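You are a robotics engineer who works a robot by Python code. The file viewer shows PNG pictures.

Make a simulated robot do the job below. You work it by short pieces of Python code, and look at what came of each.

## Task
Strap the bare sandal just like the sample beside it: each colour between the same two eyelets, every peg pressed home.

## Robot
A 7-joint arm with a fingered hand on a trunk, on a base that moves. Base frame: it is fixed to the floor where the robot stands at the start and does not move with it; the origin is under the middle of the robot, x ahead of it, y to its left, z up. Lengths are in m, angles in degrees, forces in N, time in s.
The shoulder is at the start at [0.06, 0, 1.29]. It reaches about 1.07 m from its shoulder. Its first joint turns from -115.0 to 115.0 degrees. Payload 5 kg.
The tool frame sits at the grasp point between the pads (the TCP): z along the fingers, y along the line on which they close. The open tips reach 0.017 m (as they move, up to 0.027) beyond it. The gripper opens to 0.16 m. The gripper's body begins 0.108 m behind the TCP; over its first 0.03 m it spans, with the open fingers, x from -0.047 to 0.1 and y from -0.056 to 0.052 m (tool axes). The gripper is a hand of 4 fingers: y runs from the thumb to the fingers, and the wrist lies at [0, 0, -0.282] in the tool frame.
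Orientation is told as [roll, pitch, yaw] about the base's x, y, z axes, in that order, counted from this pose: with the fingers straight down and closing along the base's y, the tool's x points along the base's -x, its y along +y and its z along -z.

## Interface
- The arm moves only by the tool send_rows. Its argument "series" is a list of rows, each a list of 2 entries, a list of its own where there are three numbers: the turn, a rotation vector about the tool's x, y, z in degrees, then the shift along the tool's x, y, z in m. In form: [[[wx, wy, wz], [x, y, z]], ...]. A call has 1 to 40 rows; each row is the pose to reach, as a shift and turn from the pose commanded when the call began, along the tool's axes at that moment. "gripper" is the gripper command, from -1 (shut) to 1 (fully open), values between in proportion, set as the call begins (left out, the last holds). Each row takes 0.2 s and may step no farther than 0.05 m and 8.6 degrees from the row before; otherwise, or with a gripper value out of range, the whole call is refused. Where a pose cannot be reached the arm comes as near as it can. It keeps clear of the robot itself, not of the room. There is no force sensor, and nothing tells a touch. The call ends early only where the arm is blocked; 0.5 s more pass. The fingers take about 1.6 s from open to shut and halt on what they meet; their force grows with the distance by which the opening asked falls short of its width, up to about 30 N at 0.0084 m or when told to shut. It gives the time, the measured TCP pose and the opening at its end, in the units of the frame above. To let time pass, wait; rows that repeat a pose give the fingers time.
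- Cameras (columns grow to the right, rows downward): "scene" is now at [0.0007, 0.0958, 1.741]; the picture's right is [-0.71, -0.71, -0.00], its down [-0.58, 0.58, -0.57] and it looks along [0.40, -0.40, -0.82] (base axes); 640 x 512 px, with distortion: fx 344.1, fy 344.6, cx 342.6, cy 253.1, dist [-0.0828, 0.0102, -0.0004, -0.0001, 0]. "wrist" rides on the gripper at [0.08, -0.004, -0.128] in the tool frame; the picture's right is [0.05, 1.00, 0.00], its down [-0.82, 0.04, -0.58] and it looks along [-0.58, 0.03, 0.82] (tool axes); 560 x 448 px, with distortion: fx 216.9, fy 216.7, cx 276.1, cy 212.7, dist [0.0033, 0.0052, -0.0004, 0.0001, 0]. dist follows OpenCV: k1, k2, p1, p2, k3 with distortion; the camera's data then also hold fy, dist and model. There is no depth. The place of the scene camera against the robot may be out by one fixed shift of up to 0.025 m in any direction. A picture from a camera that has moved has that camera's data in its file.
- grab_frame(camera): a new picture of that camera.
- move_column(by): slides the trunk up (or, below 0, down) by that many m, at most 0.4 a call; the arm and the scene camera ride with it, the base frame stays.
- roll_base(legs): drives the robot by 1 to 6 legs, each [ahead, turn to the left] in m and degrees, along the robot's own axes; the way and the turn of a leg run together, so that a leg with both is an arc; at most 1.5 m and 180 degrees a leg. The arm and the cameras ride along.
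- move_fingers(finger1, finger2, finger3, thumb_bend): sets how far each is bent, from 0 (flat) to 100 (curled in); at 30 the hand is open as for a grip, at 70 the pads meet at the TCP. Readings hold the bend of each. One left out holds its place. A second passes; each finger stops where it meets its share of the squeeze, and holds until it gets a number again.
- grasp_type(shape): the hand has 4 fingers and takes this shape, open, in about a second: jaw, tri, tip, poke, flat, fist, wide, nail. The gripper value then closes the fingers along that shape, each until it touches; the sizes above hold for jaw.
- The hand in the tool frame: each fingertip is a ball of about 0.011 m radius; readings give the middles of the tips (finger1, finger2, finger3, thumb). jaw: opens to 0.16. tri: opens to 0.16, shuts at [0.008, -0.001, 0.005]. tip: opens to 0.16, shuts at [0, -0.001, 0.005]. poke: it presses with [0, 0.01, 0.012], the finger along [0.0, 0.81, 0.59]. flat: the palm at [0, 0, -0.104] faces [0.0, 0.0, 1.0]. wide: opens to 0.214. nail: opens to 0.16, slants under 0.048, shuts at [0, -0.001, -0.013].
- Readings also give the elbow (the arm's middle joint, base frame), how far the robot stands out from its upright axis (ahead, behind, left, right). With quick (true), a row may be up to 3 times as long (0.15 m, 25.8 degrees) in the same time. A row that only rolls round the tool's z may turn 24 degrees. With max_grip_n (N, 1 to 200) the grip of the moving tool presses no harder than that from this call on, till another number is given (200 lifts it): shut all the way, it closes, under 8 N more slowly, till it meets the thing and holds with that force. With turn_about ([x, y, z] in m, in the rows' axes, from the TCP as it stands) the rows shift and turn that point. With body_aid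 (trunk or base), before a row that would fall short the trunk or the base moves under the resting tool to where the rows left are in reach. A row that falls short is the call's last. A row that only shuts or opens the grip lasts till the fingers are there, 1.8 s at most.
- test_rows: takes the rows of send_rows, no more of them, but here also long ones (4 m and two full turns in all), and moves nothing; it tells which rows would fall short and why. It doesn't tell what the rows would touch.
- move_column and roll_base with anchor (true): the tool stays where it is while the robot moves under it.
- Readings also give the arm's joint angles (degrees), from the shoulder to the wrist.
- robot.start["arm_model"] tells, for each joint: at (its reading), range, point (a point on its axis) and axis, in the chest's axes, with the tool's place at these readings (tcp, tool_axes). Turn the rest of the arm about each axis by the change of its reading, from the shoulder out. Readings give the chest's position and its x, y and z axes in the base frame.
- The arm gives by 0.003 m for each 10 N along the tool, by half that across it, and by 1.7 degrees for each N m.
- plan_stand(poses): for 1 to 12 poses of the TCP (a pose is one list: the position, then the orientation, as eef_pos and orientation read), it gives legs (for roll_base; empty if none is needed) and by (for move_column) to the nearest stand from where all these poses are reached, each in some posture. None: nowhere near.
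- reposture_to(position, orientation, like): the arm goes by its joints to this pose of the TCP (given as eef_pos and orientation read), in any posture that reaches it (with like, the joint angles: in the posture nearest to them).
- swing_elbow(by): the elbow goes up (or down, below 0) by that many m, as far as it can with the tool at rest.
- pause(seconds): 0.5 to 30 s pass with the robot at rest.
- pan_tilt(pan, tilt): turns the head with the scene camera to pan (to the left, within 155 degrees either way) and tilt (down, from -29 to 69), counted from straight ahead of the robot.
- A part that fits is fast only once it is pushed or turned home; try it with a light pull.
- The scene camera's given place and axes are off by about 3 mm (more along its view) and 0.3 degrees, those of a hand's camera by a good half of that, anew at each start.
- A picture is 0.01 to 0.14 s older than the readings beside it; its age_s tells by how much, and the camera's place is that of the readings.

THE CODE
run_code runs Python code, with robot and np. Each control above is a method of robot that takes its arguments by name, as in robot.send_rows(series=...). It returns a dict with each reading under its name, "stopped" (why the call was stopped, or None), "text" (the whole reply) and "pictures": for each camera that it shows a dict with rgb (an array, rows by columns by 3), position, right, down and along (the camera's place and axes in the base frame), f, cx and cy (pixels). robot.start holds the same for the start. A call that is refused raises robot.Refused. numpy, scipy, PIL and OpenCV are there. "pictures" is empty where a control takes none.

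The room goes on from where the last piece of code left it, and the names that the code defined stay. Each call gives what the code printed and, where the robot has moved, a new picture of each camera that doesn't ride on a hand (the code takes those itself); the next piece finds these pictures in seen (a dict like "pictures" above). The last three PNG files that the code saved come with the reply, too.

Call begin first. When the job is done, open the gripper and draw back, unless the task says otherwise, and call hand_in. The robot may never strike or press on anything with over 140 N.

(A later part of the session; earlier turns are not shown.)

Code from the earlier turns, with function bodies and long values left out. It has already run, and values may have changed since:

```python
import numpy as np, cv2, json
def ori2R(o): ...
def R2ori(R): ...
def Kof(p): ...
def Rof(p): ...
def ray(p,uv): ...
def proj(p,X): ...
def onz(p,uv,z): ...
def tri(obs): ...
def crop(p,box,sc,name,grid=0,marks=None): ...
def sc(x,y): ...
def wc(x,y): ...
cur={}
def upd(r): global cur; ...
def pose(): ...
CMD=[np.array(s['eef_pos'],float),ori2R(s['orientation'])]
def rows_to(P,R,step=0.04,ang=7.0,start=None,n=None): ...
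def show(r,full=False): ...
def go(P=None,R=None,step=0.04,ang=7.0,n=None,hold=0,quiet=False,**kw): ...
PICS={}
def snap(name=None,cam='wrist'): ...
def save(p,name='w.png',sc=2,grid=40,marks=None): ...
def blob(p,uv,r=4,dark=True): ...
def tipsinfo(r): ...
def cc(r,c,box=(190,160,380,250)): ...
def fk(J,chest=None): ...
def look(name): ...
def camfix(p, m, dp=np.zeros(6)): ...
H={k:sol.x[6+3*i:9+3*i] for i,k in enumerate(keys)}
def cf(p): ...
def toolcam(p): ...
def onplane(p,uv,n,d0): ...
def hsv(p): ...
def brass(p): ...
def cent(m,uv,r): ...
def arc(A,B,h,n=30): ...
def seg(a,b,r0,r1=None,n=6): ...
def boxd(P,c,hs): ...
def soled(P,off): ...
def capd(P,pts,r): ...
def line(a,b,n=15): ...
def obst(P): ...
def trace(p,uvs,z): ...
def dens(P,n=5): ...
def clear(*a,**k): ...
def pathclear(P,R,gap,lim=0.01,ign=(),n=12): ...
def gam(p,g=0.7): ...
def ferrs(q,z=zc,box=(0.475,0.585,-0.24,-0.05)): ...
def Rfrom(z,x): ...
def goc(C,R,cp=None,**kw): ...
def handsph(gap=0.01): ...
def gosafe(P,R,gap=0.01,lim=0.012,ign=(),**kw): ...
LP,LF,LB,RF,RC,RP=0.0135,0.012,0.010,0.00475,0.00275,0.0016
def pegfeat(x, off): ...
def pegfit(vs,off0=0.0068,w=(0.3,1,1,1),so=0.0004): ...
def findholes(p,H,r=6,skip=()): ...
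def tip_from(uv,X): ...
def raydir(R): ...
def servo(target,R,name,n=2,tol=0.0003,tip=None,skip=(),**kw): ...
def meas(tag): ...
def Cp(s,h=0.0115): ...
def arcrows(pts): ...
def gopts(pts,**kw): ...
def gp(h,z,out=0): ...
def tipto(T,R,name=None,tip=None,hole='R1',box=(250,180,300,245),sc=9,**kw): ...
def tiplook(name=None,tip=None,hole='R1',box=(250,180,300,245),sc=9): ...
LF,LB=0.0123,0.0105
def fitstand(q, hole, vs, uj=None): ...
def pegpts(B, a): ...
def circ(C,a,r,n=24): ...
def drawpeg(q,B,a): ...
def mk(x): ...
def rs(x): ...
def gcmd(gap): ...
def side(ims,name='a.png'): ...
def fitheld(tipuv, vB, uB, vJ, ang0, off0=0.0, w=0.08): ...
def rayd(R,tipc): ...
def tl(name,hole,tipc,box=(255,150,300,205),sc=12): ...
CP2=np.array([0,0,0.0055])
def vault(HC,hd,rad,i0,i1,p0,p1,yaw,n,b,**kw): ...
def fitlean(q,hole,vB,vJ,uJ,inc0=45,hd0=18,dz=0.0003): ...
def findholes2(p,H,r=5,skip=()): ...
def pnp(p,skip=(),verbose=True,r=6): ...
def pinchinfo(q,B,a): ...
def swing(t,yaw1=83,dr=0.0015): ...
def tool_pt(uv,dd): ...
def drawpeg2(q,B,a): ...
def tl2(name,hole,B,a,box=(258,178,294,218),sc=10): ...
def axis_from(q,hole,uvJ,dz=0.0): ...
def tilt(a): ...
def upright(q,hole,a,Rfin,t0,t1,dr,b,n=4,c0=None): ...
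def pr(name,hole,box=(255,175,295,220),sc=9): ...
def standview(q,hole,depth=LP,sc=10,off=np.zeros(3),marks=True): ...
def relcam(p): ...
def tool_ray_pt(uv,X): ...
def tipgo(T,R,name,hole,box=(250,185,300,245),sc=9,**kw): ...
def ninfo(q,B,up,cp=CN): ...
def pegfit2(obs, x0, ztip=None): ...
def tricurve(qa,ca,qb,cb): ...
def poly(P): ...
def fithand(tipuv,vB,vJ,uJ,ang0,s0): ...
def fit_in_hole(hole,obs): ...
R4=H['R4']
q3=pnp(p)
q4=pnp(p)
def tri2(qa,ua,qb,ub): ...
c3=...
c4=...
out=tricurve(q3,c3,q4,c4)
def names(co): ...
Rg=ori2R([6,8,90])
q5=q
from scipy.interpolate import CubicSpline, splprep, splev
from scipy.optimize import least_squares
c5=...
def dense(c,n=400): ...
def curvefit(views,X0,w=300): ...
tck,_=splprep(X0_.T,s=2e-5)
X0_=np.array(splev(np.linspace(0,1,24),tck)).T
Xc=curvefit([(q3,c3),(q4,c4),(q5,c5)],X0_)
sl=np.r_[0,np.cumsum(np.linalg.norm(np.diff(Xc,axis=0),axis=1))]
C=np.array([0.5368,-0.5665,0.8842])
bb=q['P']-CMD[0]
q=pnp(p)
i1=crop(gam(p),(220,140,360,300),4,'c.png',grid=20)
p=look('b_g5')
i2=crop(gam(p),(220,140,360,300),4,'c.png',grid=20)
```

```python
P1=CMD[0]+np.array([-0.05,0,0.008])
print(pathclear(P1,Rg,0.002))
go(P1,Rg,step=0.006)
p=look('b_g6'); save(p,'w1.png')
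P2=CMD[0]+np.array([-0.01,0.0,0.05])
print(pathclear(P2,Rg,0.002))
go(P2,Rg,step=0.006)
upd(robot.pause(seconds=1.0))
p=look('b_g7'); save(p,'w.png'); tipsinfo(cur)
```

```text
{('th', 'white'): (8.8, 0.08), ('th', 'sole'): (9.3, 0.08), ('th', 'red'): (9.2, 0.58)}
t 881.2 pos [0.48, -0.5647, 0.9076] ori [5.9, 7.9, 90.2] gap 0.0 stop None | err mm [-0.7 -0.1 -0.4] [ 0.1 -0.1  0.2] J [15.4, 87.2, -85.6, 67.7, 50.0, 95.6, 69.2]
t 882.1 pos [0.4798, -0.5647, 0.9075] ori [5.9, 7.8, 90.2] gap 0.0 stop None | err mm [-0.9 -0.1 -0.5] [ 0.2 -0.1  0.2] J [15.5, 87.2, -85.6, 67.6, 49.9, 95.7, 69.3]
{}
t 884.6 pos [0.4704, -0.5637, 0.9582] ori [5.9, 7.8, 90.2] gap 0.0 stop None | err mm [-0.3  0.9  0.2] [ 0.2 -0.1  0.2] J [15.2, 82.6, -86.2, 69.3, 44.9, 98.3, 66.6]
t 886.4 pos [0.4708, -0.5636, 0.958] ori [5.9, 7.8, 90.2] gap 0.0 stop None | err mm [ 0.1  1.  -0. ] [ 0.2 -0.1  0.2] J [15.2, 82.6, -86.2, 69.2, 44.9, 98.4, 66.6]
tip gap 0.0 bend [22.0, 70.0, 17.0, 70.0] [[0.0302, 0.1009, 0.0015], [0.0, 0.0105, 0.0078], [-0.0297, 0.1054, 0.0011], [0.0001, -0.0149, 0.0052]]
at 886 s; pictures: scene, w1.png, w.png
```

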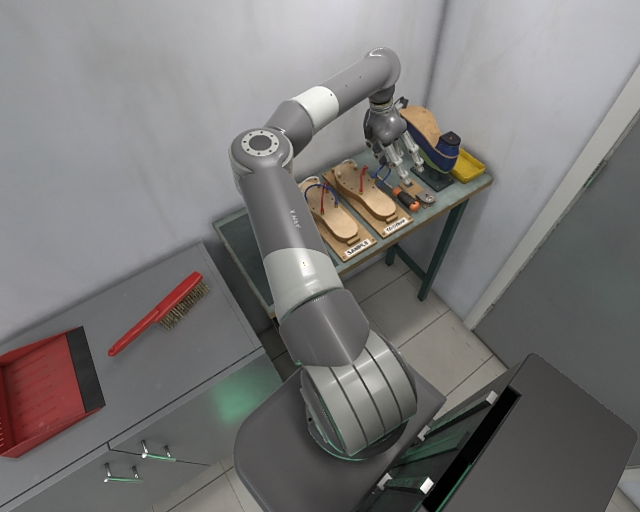

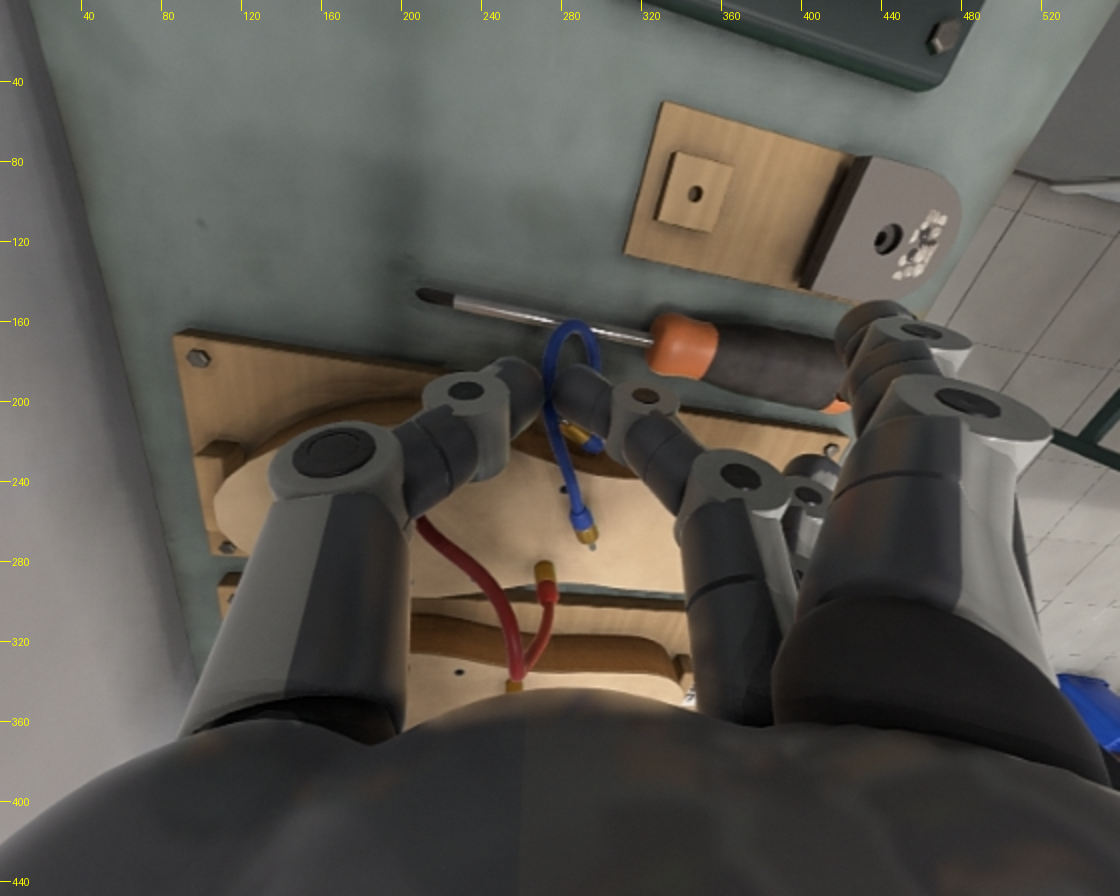

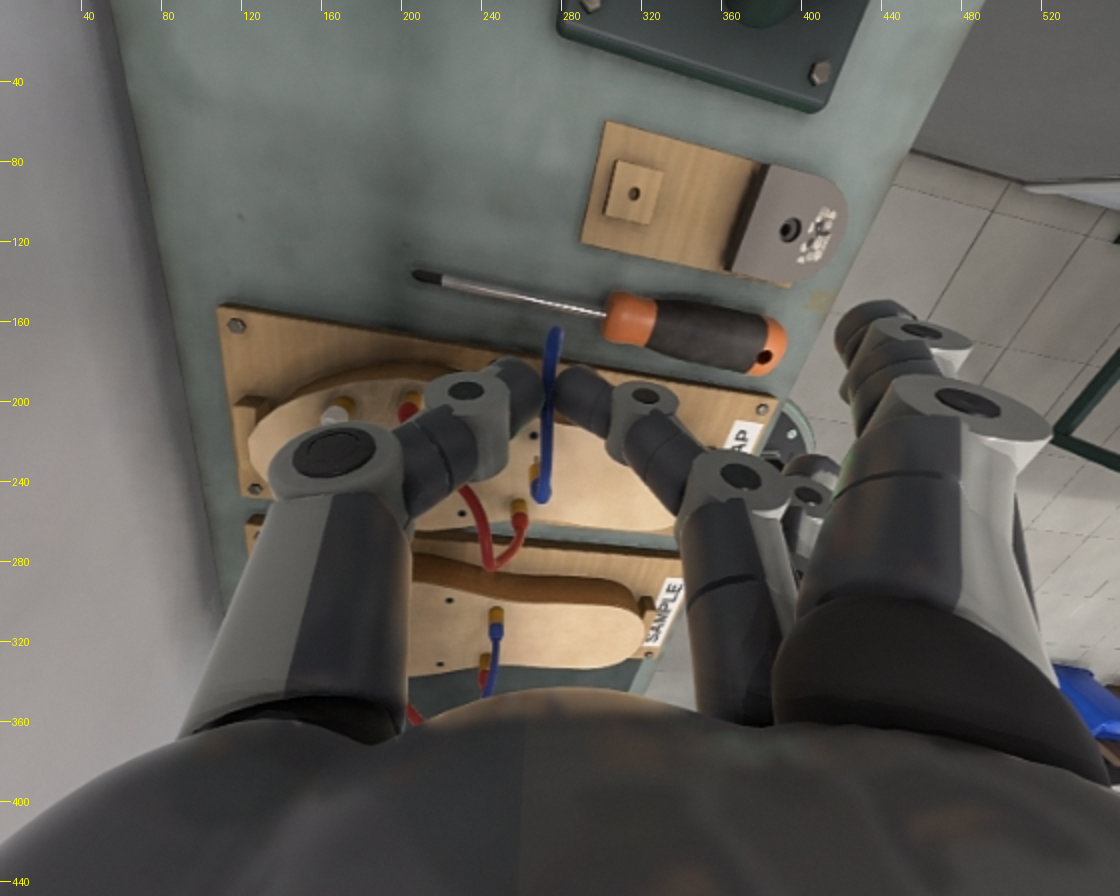

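```python
p=PICS['b_g7']; q=pnp(p)
crop(gam(p,0.6),(250,155,295,260),10,'c.png',grid=5,marks=[proj(q,R4)[0]])
crop(gam(seen['scene'],0.8),(345,130,445,220),10,'s.png',grid=10)
print(q['P']+q['R']@CP2)
```

```text
pnp ['L3'] d mm [-1.01 -1.12 -0.87] deg [-0.06  0.04  0.02] max res 0.02
[ 0.46867486 -0.56684725  0.95171996]
at 886 s; pictures: c.png, s.png
```

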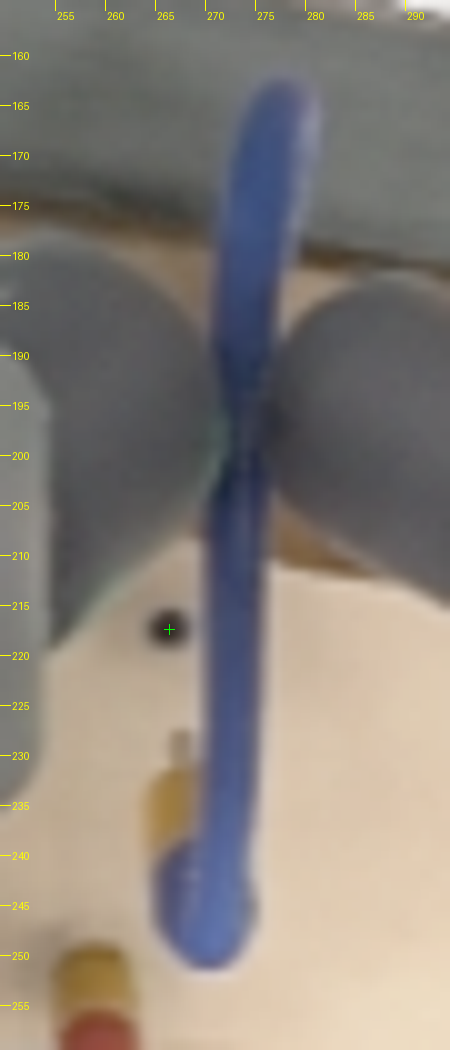

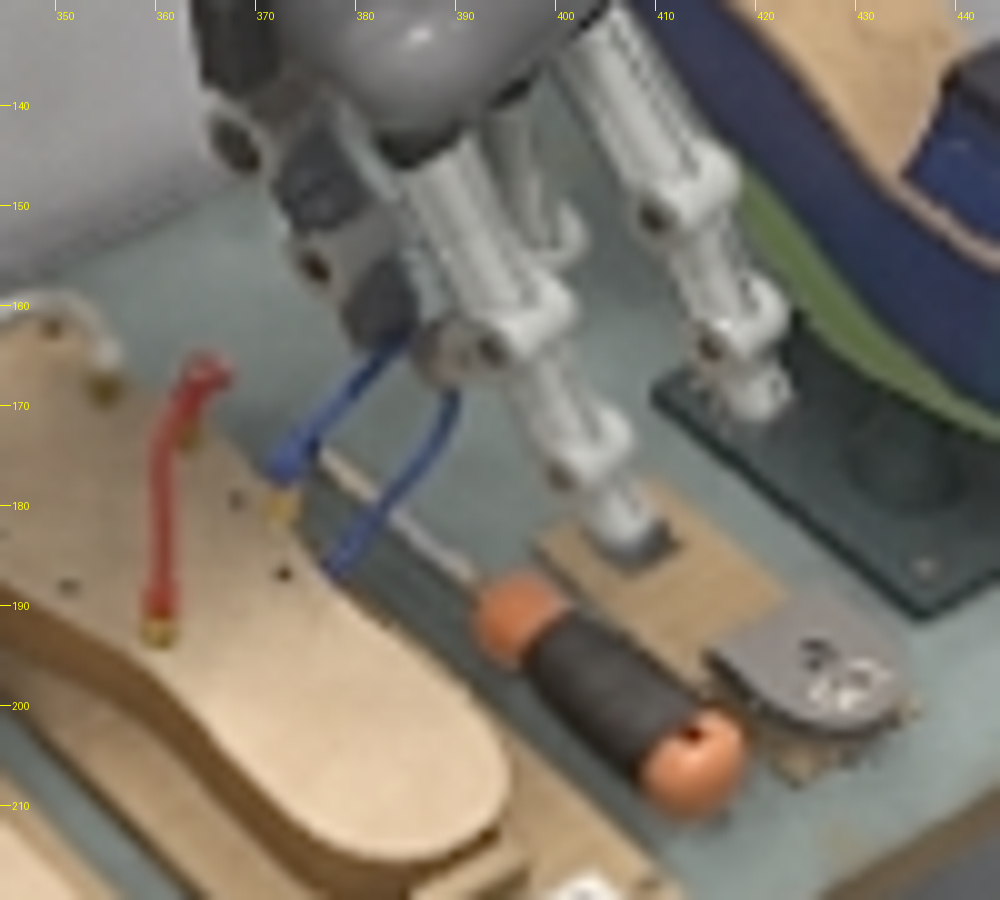

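```python
Cp=q['P']+q['R']@CP2
o,dv=ray(q,(270.2,247.3))
for dist in np.arange(0.165,0.2,0.005):
    X=o+dv*dist; tp=X-[0,0,LP+LF+LB-RP]
    print(round(dist,3),X.round(4),'chord',np.linalg.norm(X-Cp).round(4),'tip px',proj(q,tp)[0].round(1),'scene top',proj(seen['scene'],X)[0].round(1),'ferr',proj(seen['scene'],X-[0,0,0.0167])[0].round(1))
print(proj(seen['scene'],R4),proj(seen['scene'],H['R3']),proj(seen['scene'],H['L3']))
```

```text
0.165 [ 0.4721 -0.5296  0.9622] chord 0.0388 tip px [266.9 224. ] scene top [380.7 165.4] ferr [380.2 169.8]
0.17 [ 0.4716 -0.5267  0.9582] chord 0.0408 tip px [267.  224.6] scene top [380. 167.] ferr [379.5 171.4]
0.175 [ 0.4712 -0.5237  0.9542] chord 0.0433 tip px [267.1 225.1] scene top [379.3 168.6] ferr [378.9 172.9]
0.18 [ 0.4708 -0.5208  0.9502] chord 0.0462 tip px [267.1 225.7] scene top [378.7 170.2] ferr [378.2 174.5]
0.185 [ 0.4704 -0.5178  0.9462] chord 0.0494 tip px [267.2 226.2] scene top [378.  171.8] ferr [377.5 176.1]
0.19 [ 0.4699 -0.5148  0.9422] chord 0.0529 tip px [267.3 226.6] scene top [377.3 173.4] ferr [376.9 177.6]
0.195 [ 0.4695 -0.5119  0.9382] chord 0.0566 tip px [267.3 227.1] scene top [376.6 175. ] ferr [376.2 179.2]
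0.2 [ 0.4691 -0.5089  0.9342] chord 0.0605 tip px [267.4 227.5] scene top [376.  176.6] ferr [375.5 180.7]
[[376.08836305 186.63510299]] [[371.65082082 179.63080663]] [[354.94442825 188.17878703]]
at 886 s; pictures: none, as the robot has not moved
```

```python
for yaw in range(-60,240,15):
    R=ori2R([0,0,yaw])
    c1=clear(R4+[0,0,0.0295]-R@CP2,R,0.02); c2=clear(R4+[0,0,0.016]-R@CP2,R,0.008)
    f=lambda c:[x for x in c if x[0]<8 and not (x[2]=='sole' and x[1] in('th','f2'))]
    print(yaw,f(c1),'|',f(c2))
```

```text
-60 [(-6.8, 'f3', 'white'), (-1.2, 'f2', 'red')] | [(-10.8, 'f3', 'white'), (-2.0, 'f2', 'red')]
-45 [(-8.7, 'f2', 'red'), (-0.9, 'f3', 'white'), (0.6, 'f1', 'sstraps')] | [(-8.9, 'f2', 'red'), (-1.6, 'f3', 'white'), (1.1, 'f1', 'sstraps')]
-30 [(-14.0, 'f2', 'red'), (3.0, 'f1', 'sstraps')] | [(-15.4, 'f2', 'red'), (3.1, 'f1', 'sstraps'), (7.4, 'f3', 'sstraps')]
-15 [(-9.3, 'f2', 'red'), (3.1, 'f3', 'sstraps')] | [(-9.6, 'f2', 'red'), (5.0, 'f3', 'sstraps'), (5.6, 'f1', 'sstraps')]
0 [(-0.8, 'f3', 'sstraps'), (0.1, 'f2', 'red')] | [(-1.7, 'f2', 'red'), (-1.4, 'f3', 'sstraps')]
15 [] | [(6.5, 'f2', 'red')]
30 [] | []
45 [(2.7, 'th', 'red')] | [(2.5, 'th', 'red')]
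60 [(-6.6, 'th', 'red')] | [(-6.8, 'th', 'red')]
75 [(-15.8, 'th', 'red')] | [(-15.3, 'th', 'red')]
90 [(-12.4, 'th', 'red')] | [(-10.8, 'th', 'red')]
105 [(-6.0, 'th', 'red')] | [(-3.7, 'th', 'red')]
120 [(-6.0, 'th', 'red')] | [(-4.4, 'th', 'red')]
135 [(-11.8, 'th', 'red')] | [(-11.9, 'th', 'red')]
150 [(-15.2, 'th', 'red')] | [(-16.9, 'th', 'red')]
165 [(-8.0, 'th', 'red')] | [(-10.2, 'th', 'red')]
180 [(0.6, 'th', 'red')] | [(-2.0, 'th', 'red')]
195 [] | [(6.1, 'th', 'red')]
210 [] | []
225 [(5.5, 'f2', 'red')] | [(4.8, 'f2', 'red')]
at 886 s; pictures: none, as the robot has not moved
```

```python
Atop=np.array([0.4694,-0.5113,0.9374])
bq=q['P']-CMD[0]
AT=q['R'].T@(Atop-q['P']); print(AT,bq)
def poseA(top,yaw,roll=6,pit=8):
    R=ori2R([roll,pit,yaw]); return top-R@AT-bq,R
pts=[poseA(np.array([0.4674,-0.5151,0.9374]),y) for y in np.linspace(86,20,17)]
for P,R in pts[::4]: print(P.round(3),clear(P,R,0.002)[:3])
gopts(pts)
upd(robot.pause(seconds=1.5))
p=look('b_g8'); q=pnp(p); save(p,'w.png')
crop(gam(p,0.6),(240,155,310,260),10,'c.png',grid=5,marks=[proj(q,R4)[0]])
s=snap('s8','scene'); crop(gam(s,0.8),(345,140,445,230),10,'s.png',grid=10)
```

```text
[-0.05698089 -0.00162102  0.01195249] [-0.00145759 -0.00154038 -0.00088508]
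[ 0.465 -0.568  0.958] []
[ 0.449 -0.565  0.958] []
[ 0.436 -0.557  0.958] []
[ 0.425 -0.546  0.958] []
[ 0.417 -0.532  0.958] []
t 890.2 pos [0.4168, -0.5316, 0.9582] ori [5.9, 8.1, 20.0] gap 0.0 stop None | err mm [-0.5  0.3  0. ] [-0.1  0.1  0. ] J [17.8, 89.8, -95.5, 71.0, 40.0, 121.8, 118.6]
t 892.6 pos [0.4169, -0.5316, 0.9584] ori [6.1, 8.0, 20.2] gap 0.0 stop None | err mm [-0.4  0.3  0.2] [0.1 0.  0.2] J [17.8, 89.8, -95.5, 71.0, 40.0, 121.8, 118.5]
  pnp ['L3', 'L2'] d mm [-1.   -0.24 -0.76] deg [-0.03  0.07 -0.  ] max res 0.03
at 893 s; pictures: scene, w.png, c.png, s.png
```

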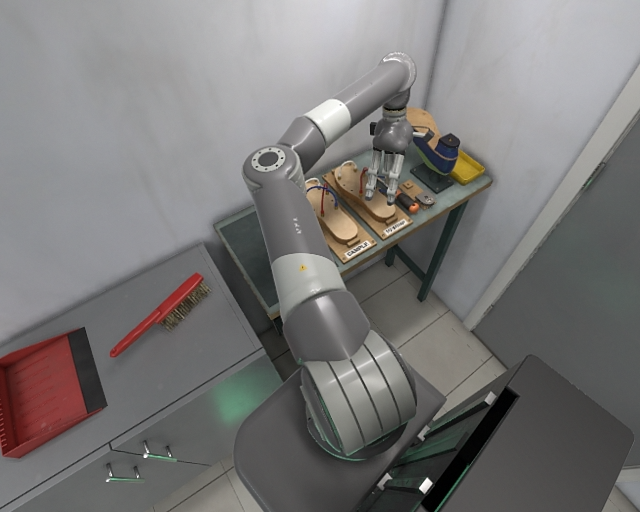

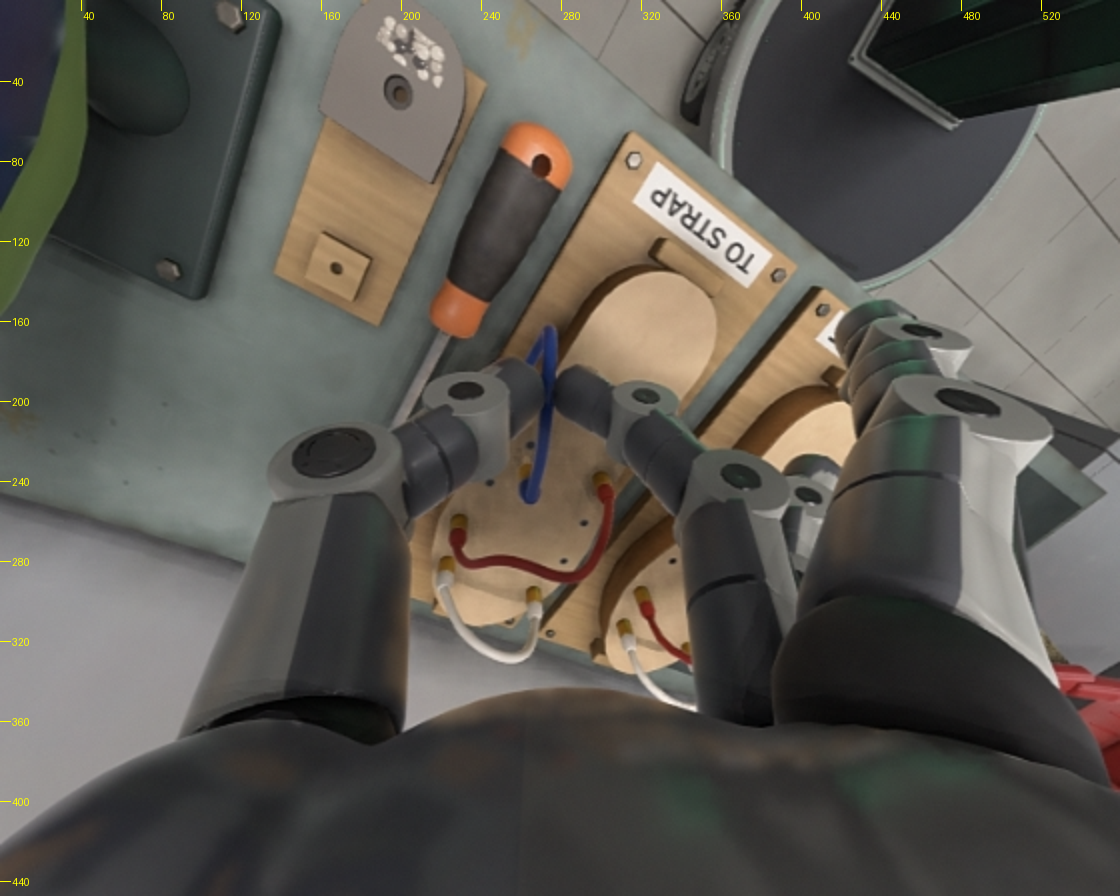

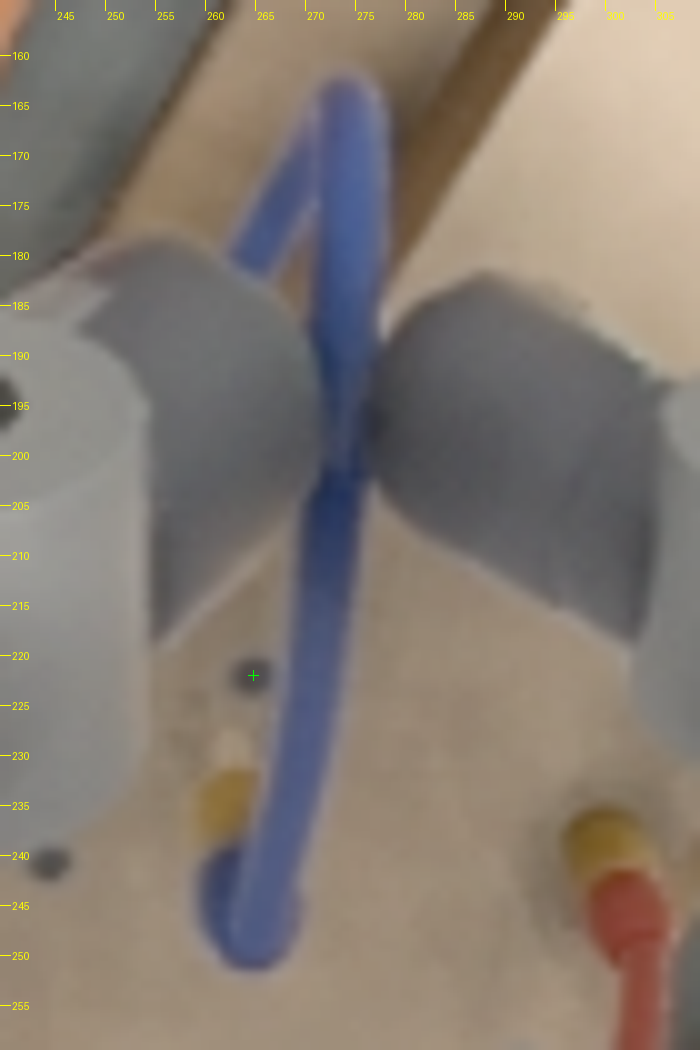

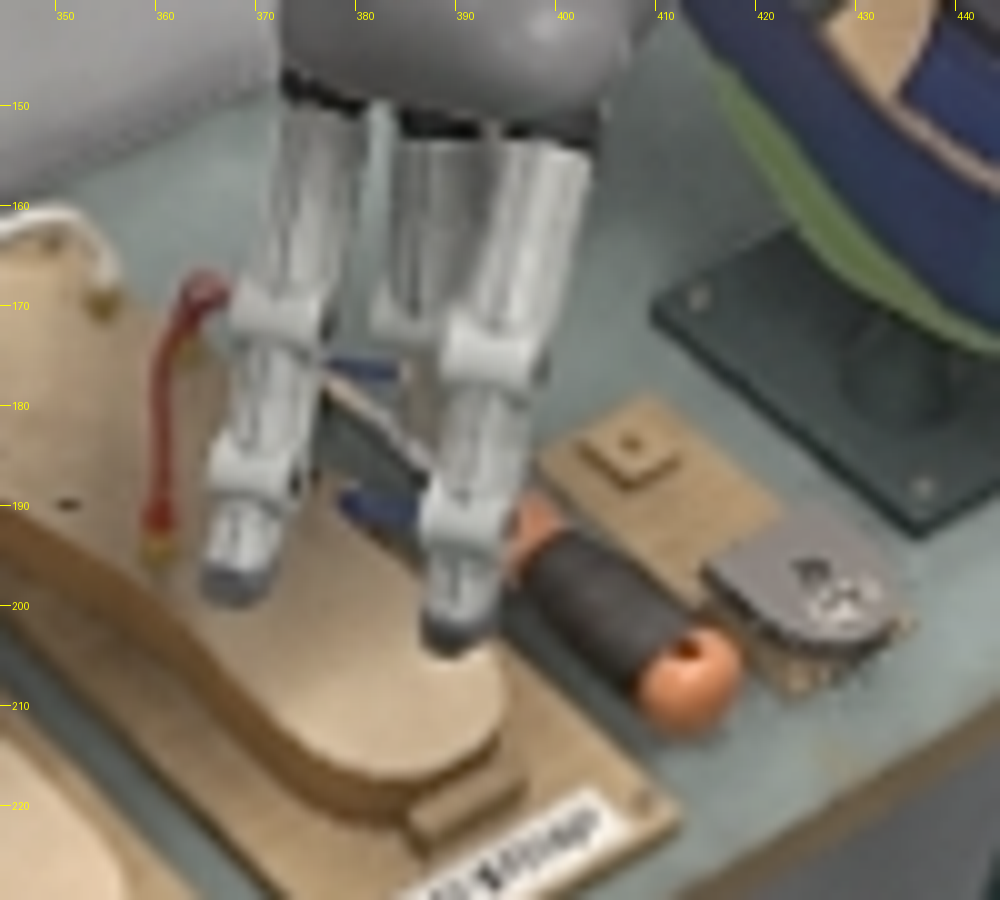

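```python
print([ (j['range']) for j in robot.start['arm_model']['joints']] if isinstance(robot.start['arm_model'],dict) and 'joints' in robot.start['arm_model'] else str(robot.start['arm_model'])[:1500])
bq=q['P']-CMD[0]
pts=[poseA(np.array([0.4674,-0.5121,z_]),y) for y,z_ in zip(np.linspace(17,-5,8),np.linspace(0.9374,0.9314,8))]
for P,R in pts[::3]+pts[-1:]: print(P.round(3),clear(P,R,0.002)[:3])
gopts(pts)
upd(robot.pause(seconds=1.5))
p=look('b_g9'); q=pnp(p); save(p,'w.png')
crop(gam(p,0.5),(240,155,310,260),10,'c.png',grid=5,marks=[proj(q,R4)[0]])
```

```text
{'at': [81.1, 35.56, -26.78, 85.83, -3.48, 73.76, 137.98], 'range': [[-112.0, 112.0], [-18.0, 155.0], [-147.0, 147.0], [2.0, 147.0], [-164.0, 164.0], [-164.0, 164.0], [-172.0, 172.0]], 'point': [[0.06, 0.0002, -0.0999], [0.06, 0.0002, 0.0001], [0.0705, -0.0665, 0.0945], [0.0817, -0.2532, 0.2943], [0.0452, -0.3776, 0.2702], [-0.0417, -0.5987, 0.1476], [-0.0418, -0.5987, 0.0776]], 'axis': [[0.0, -0.0001, -1.0], [0.988, 0.1547, 0.0], [0.0899, -0.5744, 0.8136], [0.9387, -0.2241, -0.262], [-0.3254, -0.827, -0.4585], [0.6426, -0.5802, -0.5004], [-0.0014, -0.0011, -1.0]], 'slides': [False, False, False, False, False, False, False], 'tcp': [-0.0421, -0.599, -0.1341], 'tool_axes': [[-1.0, 0.0, 0.0014], [0.0, 1.0, -0.0011], [-0.0014, -0.0011, -1.0]]}
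[ 0.417 -0.527  0.958] []
[ 0.415 -0.518  0.955] []
[ 0.414 -0.509  0.953] []
[ 0.415 -0.506  0.952] []
t 894.6 pos [0.4157, -0.5058, 0.9521] ori [5.9, 7.9, -4.7] gap 0.0 stop None | err mm [1.1 0.2 0.2] [-0.1 -0.1  0.3] J [16.2, 92.0, -97.4, 75.4, 39.7, 129.1, 136.1]
t 897.0 pos [0.4151, -0.5068, 0.9507] ori [5.9, 7.9, -5.3] gap 0.0 stop None | err mm [ 0.5 -0.8 -1.2] [-0.1 -0.1 -0.3] J [16.4, 92.0, -97.4, 75.2, 39.7, 129.3, 136.5]
  pnp [] d mm [0. 0. 0.] deg [0. 0. 0.] max res None
at 897 s; pictures: scene, w.png, c.png
```

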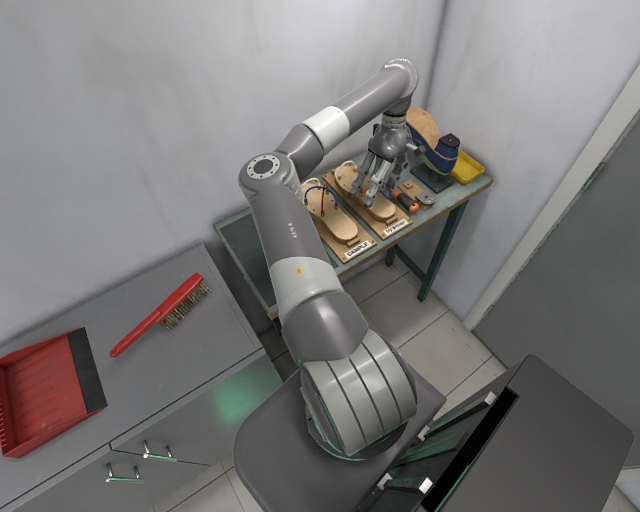

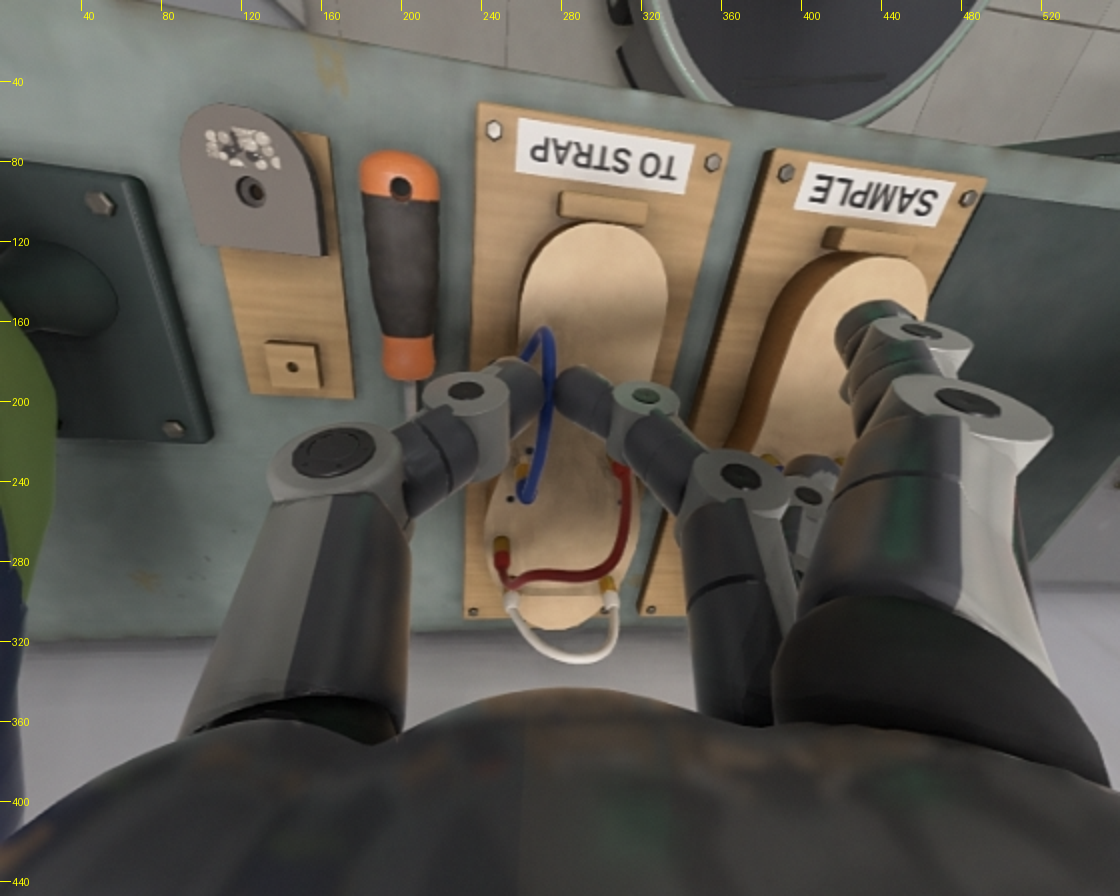

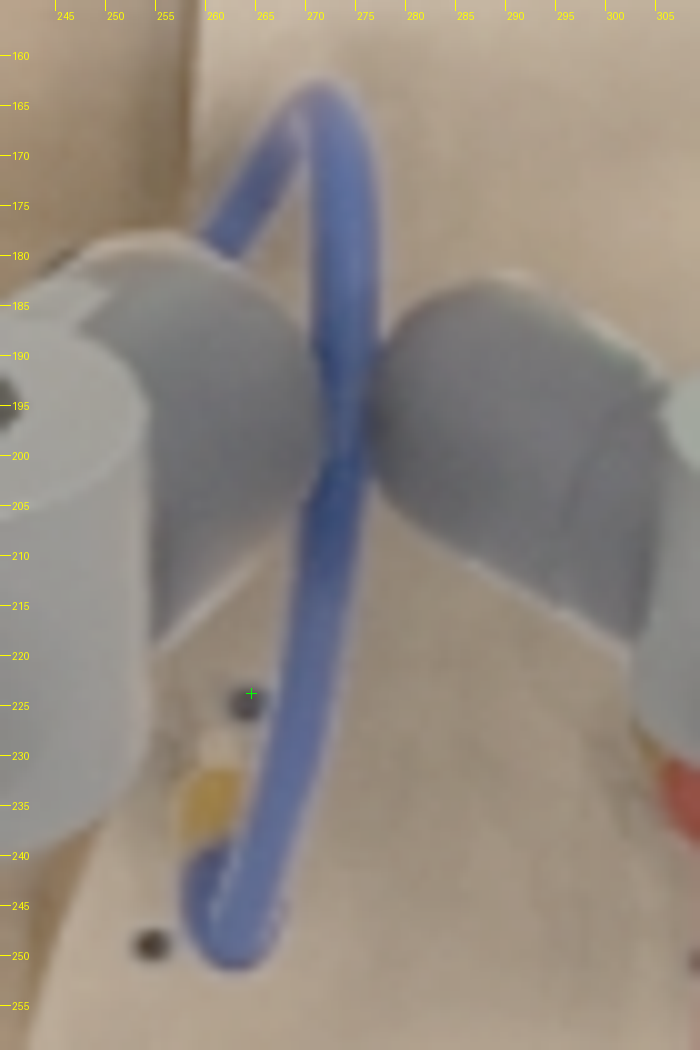

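```python
def mpnp(p,obs):
    """translation-only correction from hand-picked eyelet pixels"""
    def mk(x):
        qq=dict(p); qq['position']=np.array(p['position'])+x; return qq
    def fun(x):
        qq=mk(x); return np.r_[np.concatenate([proj(qq,H[k])[0]-np.array(uv) for k,uv in obs.items()]),x*300]
    s_=least_squares(fun,np.zeros(3)); qq=mk(s_.x)
    qq['P']=p['tcp'][0]+s_.x; qq['R']=p['tcp'][1]
    print('  mpnp',(s_.x*1000).round(2),np.abs(s_.fun[:-3]).max().round(2))
    return qq
def darkc(p,uv,r=3):
    g=p['rgb'].astype(float).sum(2); u0,v0=int(round(uv[0])),int(round(uv[1]))
    for _ in range(2):
        w_=g[v0-r:v0+r+1,u0-r:u0+r+1]; w_=np.clip(np.median(w_)*0.92-w_,0,None)
        vv,uu=np.mgrid[v0-r:v0+r+1,u0-r:u0+r+1]; c=np.array([(w_*uu).sum(),(w_*vv).sum()])/w_.sum(); u0,v0=int(round(c[0])),int(round(c[1]))
    return c
print(q['P'],p['tcp'][0])
print(darkc(p,(254.6,249)))
q=mpnp(p,{'R4':(264.2,224.9),'R3':darkc(p,(254.6,249))})
def dangle(q,utop,utip,chord=0.057):
    Cp=q['P']+q['R']@CP2
    o,dv=ray(q,utop); ds=np.linspace(0.17,0.23,601); X=o+ds[:,None]*dv
    top=X[np.argmin(np.abs(np.linalg.norm(X-Cp,axis=1)-chord))]
    o,dv=ray(q,utip); tp=o+dv*((top[2]-(LP+LF+LB-RP))-o[2])/dv[2]
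    print('top-R4',((top-R4)*1000).round(1),'tip-R4',((tp-R4)*1000).round(1),'ray',dv.round(2))
    return top,tp,dv
top,tp,dv=dangle(q,(262.8,247.5),(261.3,229.0))
want=R4-dv*0.005
print('shift',((want-tp)*1000).round(1))
go(CMD[0]+(want-tp),CMD[1],step=0.0015)
upd(robot.pause(seconds=1.0))
p=look('b_h1'); 
crop(gam(p,0.5),(245,205,285,260),16,'c.png',grid=5)
```

```text
[ 0.41433998 -0.50730138  0.95130553] [ 0.4151 -0.5068  0.9507]
[255.08404088 248.79848811]
  mpnp [-0.4   2.17 -0.32] 0.19
top-R4 [-2.1 -3.8 42.6] tip-R4 [-0.2 -3.7  7.9] ray [ 0.53 -0.   -0.85]
shift [-2.5  3.7 -3.7]
t 898.1 pos [0.4129, -0.5018, 0.9493] ori [5.9, 7.9, -5.3] gap 0.0 stop None | err mm [0.8 0.5 1.1] [-0.1 -0.1 -0.3] J [15.7, 92.3, -97.2, 76.5, 40.0, 128.9, 136.2]
t 899.9 pos [0.4131, -0.502, 0.949] ori [5.9, 7.9, -5.3] gap 0.0 stop None | err mm [1.  0.3 0.8] [-0.1 -0.1 -0.3] J [15.7, 92.3, -97.2, 76.4, 40.0, 128.9, 136.2]
at 900 s; pictures: scene, c.png
```

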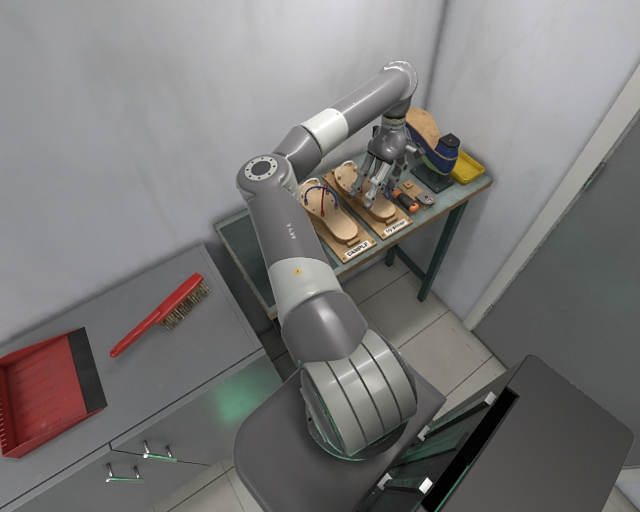

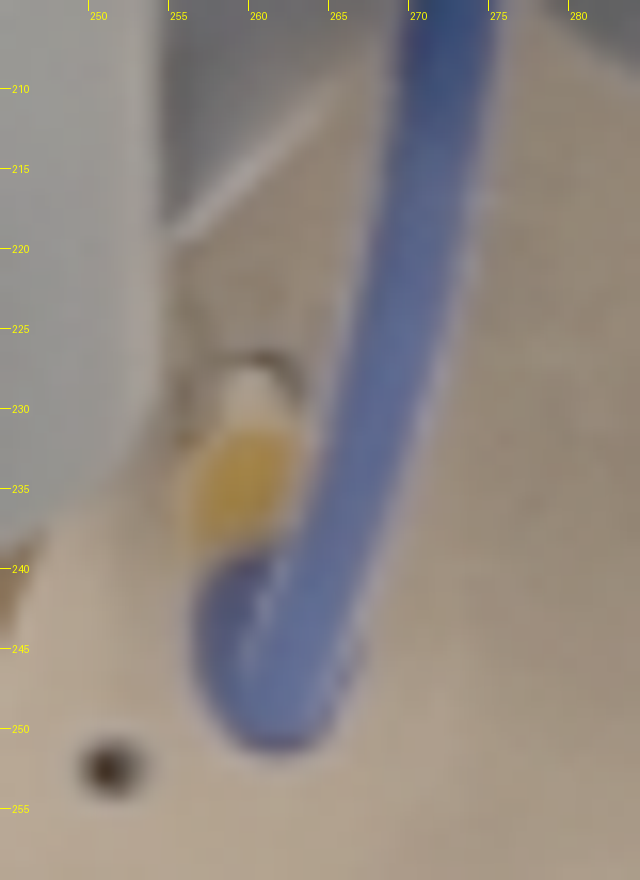

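```python
def stp(dP,name,box=(245,212,280,258),sc=12):
    go(CMD[0]+np.array(dP),CMD[1],step=0.0015,quiet=True)
    upd(robot.pause(seconds=0.8)); p=snap(name)
    print(name,cur['eef_pos'],cur['orientation'])
    return crop(gam(p,0.5),box,sc,'c.png',grid=5)
i1=stp(np.array([-0.0009,0.0008,0])+dv*0.003,'b_h2')
c_=darkc(PICS['b_h2'],(251,253)); print(c_)
q=mpnp(PICS['b_h2'],{'R3':c_}); print(proj(q,R4))
```

```text
b_h2 [0.4135, -0.5014, 0.9464] [5.9, 7.9, -5.3]
[251.00181769 253.24138871]
  mpnp [-1.16  0.95 -0.98] 0.16
[[260.36488502 228.8462802 ]]
at 902 s; pictures: scene, c.png
```

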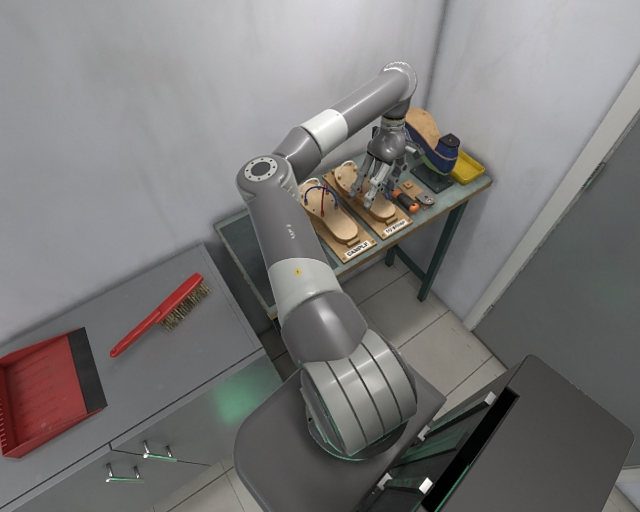

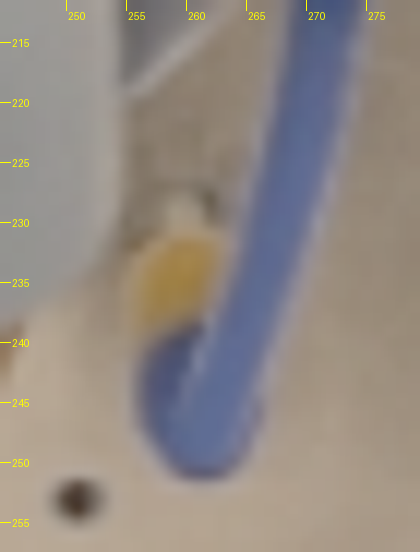

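```python
i1=stp(np.array([-0.0002,0.0008,0])+dv*0.002,'b_h3')
i2=stp(dv*0.002,'b_h4')
i3=stp(np.array([0.0003,0,-0.002]),'b_h5')
side([i1,i2,i3],'a.png')
for n_ in ('b_h3','b_h4','b_h5'):
    c_=darkc(PICS[n_],(250,253)); q=mpnp(PICS[n_],{'R3':c_}); print(c_,proj(q,R4))
```

```text
b_h3 [0.4137, -0.5009, 0.9451] [5.9, 7.9, -5.3]
b_h4 [0.4165, -0.4995, 0.9429] [5.9, 7.9, -5.3]
b_h5 [0.4157, -0.5003, 0.9415] [5.9, 7.9, -5.3]
  mpnp [-0.51  1.55 -0.52] 0.14
[250.323049   254.07259528] [[259.82062184 229.56809552]]
  mpnp [-0.43  1.8  -0.49] 0.17
[249.85348404 254.33951745] [[259.47503788 229.62000796]]
  mpnp [-1.57  2.   -1.41] 0.22
[250.05428987 255.3490063 ] [[259.7434806  230.37668219]]
at 906 s; pictures: scene, c.png, a.png
```

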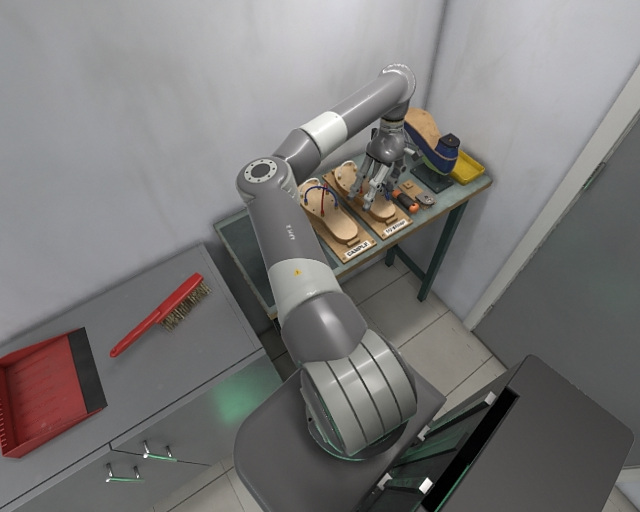

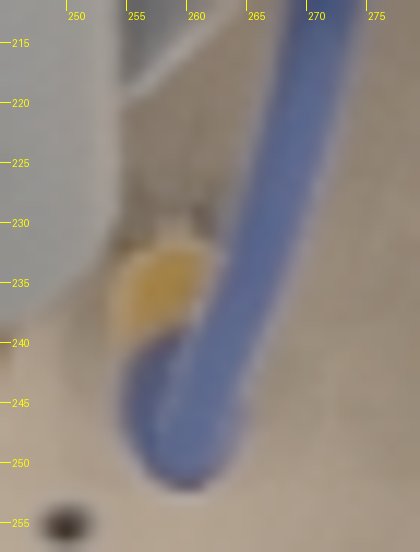

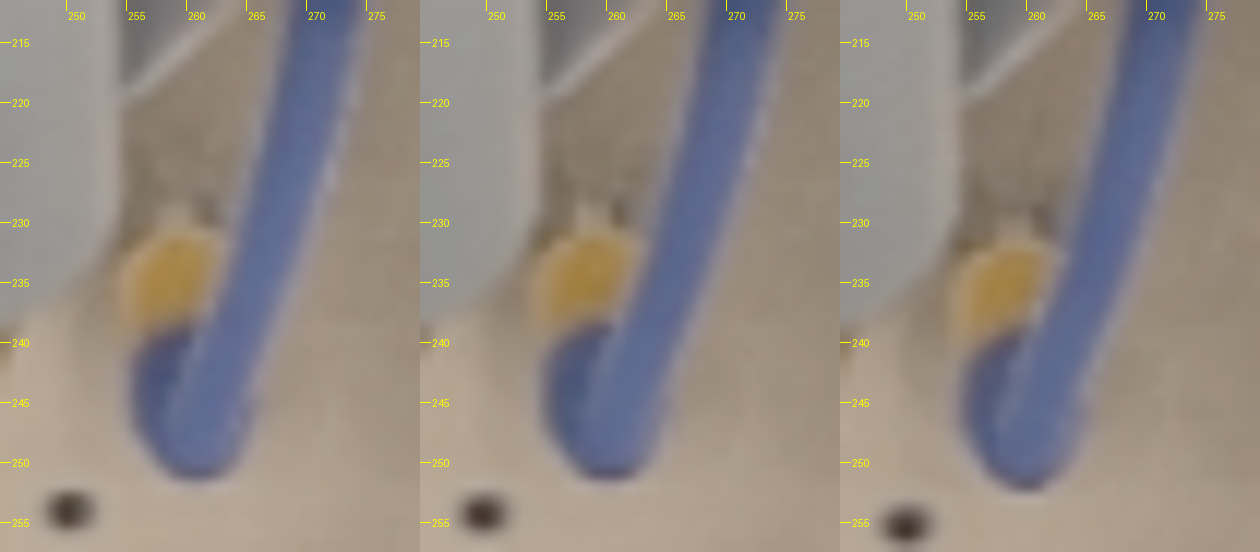

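```python
def topfrom(q,uv,L=0.0333):
    o,dv=ray(q,uv); ds=np.linspace(0.1,0.25,1501); X=o+ds[:,None]*dv
    dd=np.linalg.norm(X-R4,axis=1); k=np.where(dd<L)[0]
    T_=X[k[0]] if len(k) else X[np.argmin(dd)]
    print('top-R4',((T_-R4)*1000).round(1),'chord',np.linalg.norm(T_-q['P']-q['R']@CP2).round(4))
    return T_
T_=topfrom(q,(260.0,248.3))
i1=stp(np.array([0.0,0.0025,-0.002]),'b_h6')
c_=darkc(PICS['b_h6'],(247,257)); q=mpnp(PICS['b_h6'],{'R3':c_}); print(c_,proj(q,R4))
i1=crop(gam(PICS['b_h6'],0.5),(240,212,280,262),16,'c.png',grid=5,marks=[proj(q,R4+[0,0,0.0333])[0]])
save(PICS['b_h6'],'w.png')
```

```text
top-R4 [-2.3 -0.9 33.1] chord 0.0581
b_h6 [0.4159, -0.4991, 0.9378] [5.9, 7.9, -5.3]
  mpnp [-0.38  1.18 -0.42] 0.11
[248.10624969 256.68371682] [[257.61336275 231.84113671]]
at 909 s; pictures: scene, c.png, w.png
```

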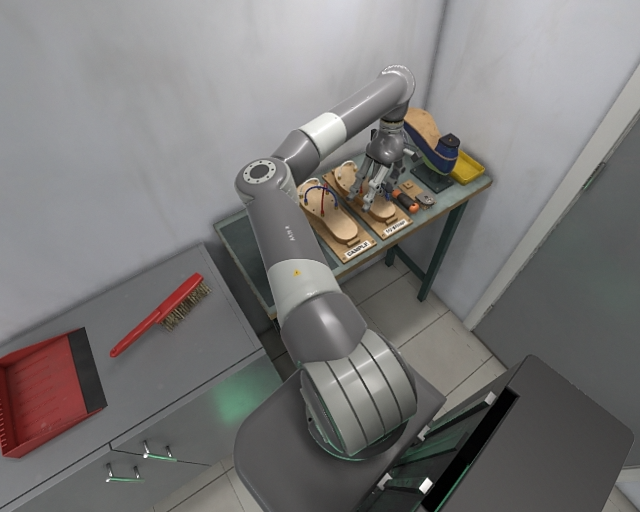

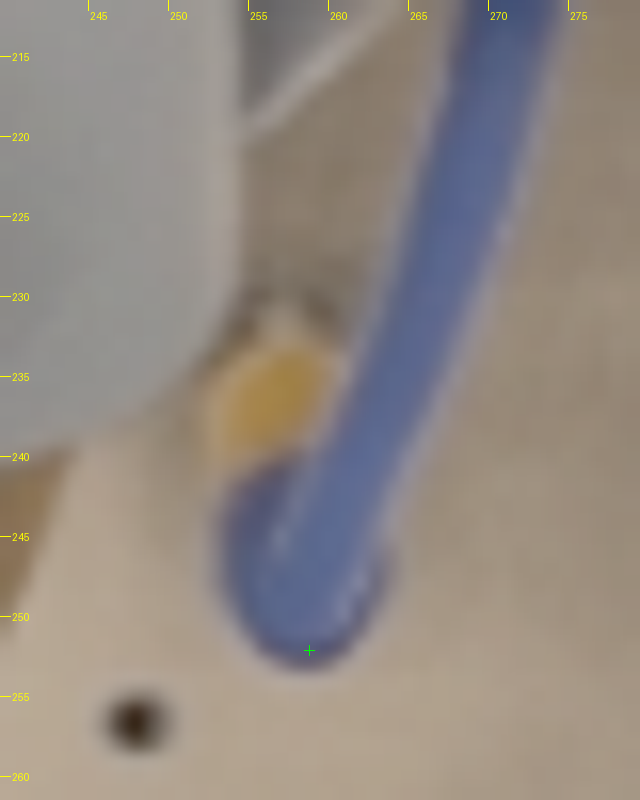

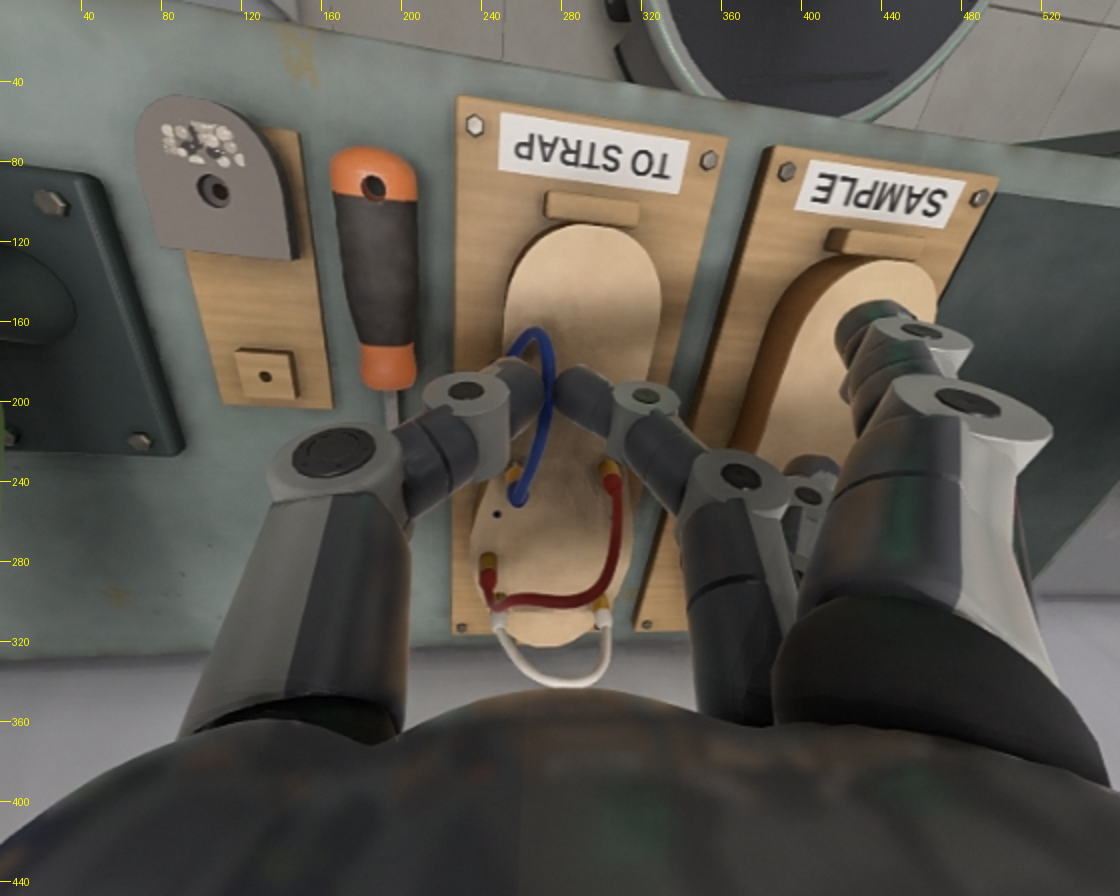

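```python
ims=[]
def stp2(dP,name):
    go(CMD[0]+np.array(dP),CMD[1],step=0.002,quiet=True)
    upd(robot.pause(seconds=0.6)); p=snap(name)
    qq=dict(p); qq['position']=np.array(p['position'])+np.array([-0.0007,0.0015,-0.0007])
    c_=darkc(p,proj(qq,H['R3'])[0]); q=mpnp(p,{'R3':c_})
    print(name,cur['eef_pos'],clear(CMD[0],CMD[1],0.002)[:3])
    return crop(gam(p,0.5),(238,222,278,292),9,'c.png',grid=5,marks=[proj(q,R4+[0,0,0.0333])[0],proj(q,R4)[0]])
ims.append(stp2([0.0005,0,-0.008],'b_h7'))
ims.append(stp2([0.001,0,-0.008],'b_h8'))
side(ims,'a.png'); save(PICS['b_h8'],'w.png')
```

```text
mpnp [-1.03  0.33 -0.89] 0.13
b_h7 [0.4168, -0.4989, 0.9292] []
  mpnp [-0.16  0.58 -0.2 ] 0.05
b_h8 [0.418, -0.4987, 0.9228] [(15.2, 'th', 'sole'), (17.9, 'f2', 'sole'), (19.5, 'f3', 'sstraps')]
at 914 s; pictures: scene, c.png, a.png, w.png
```

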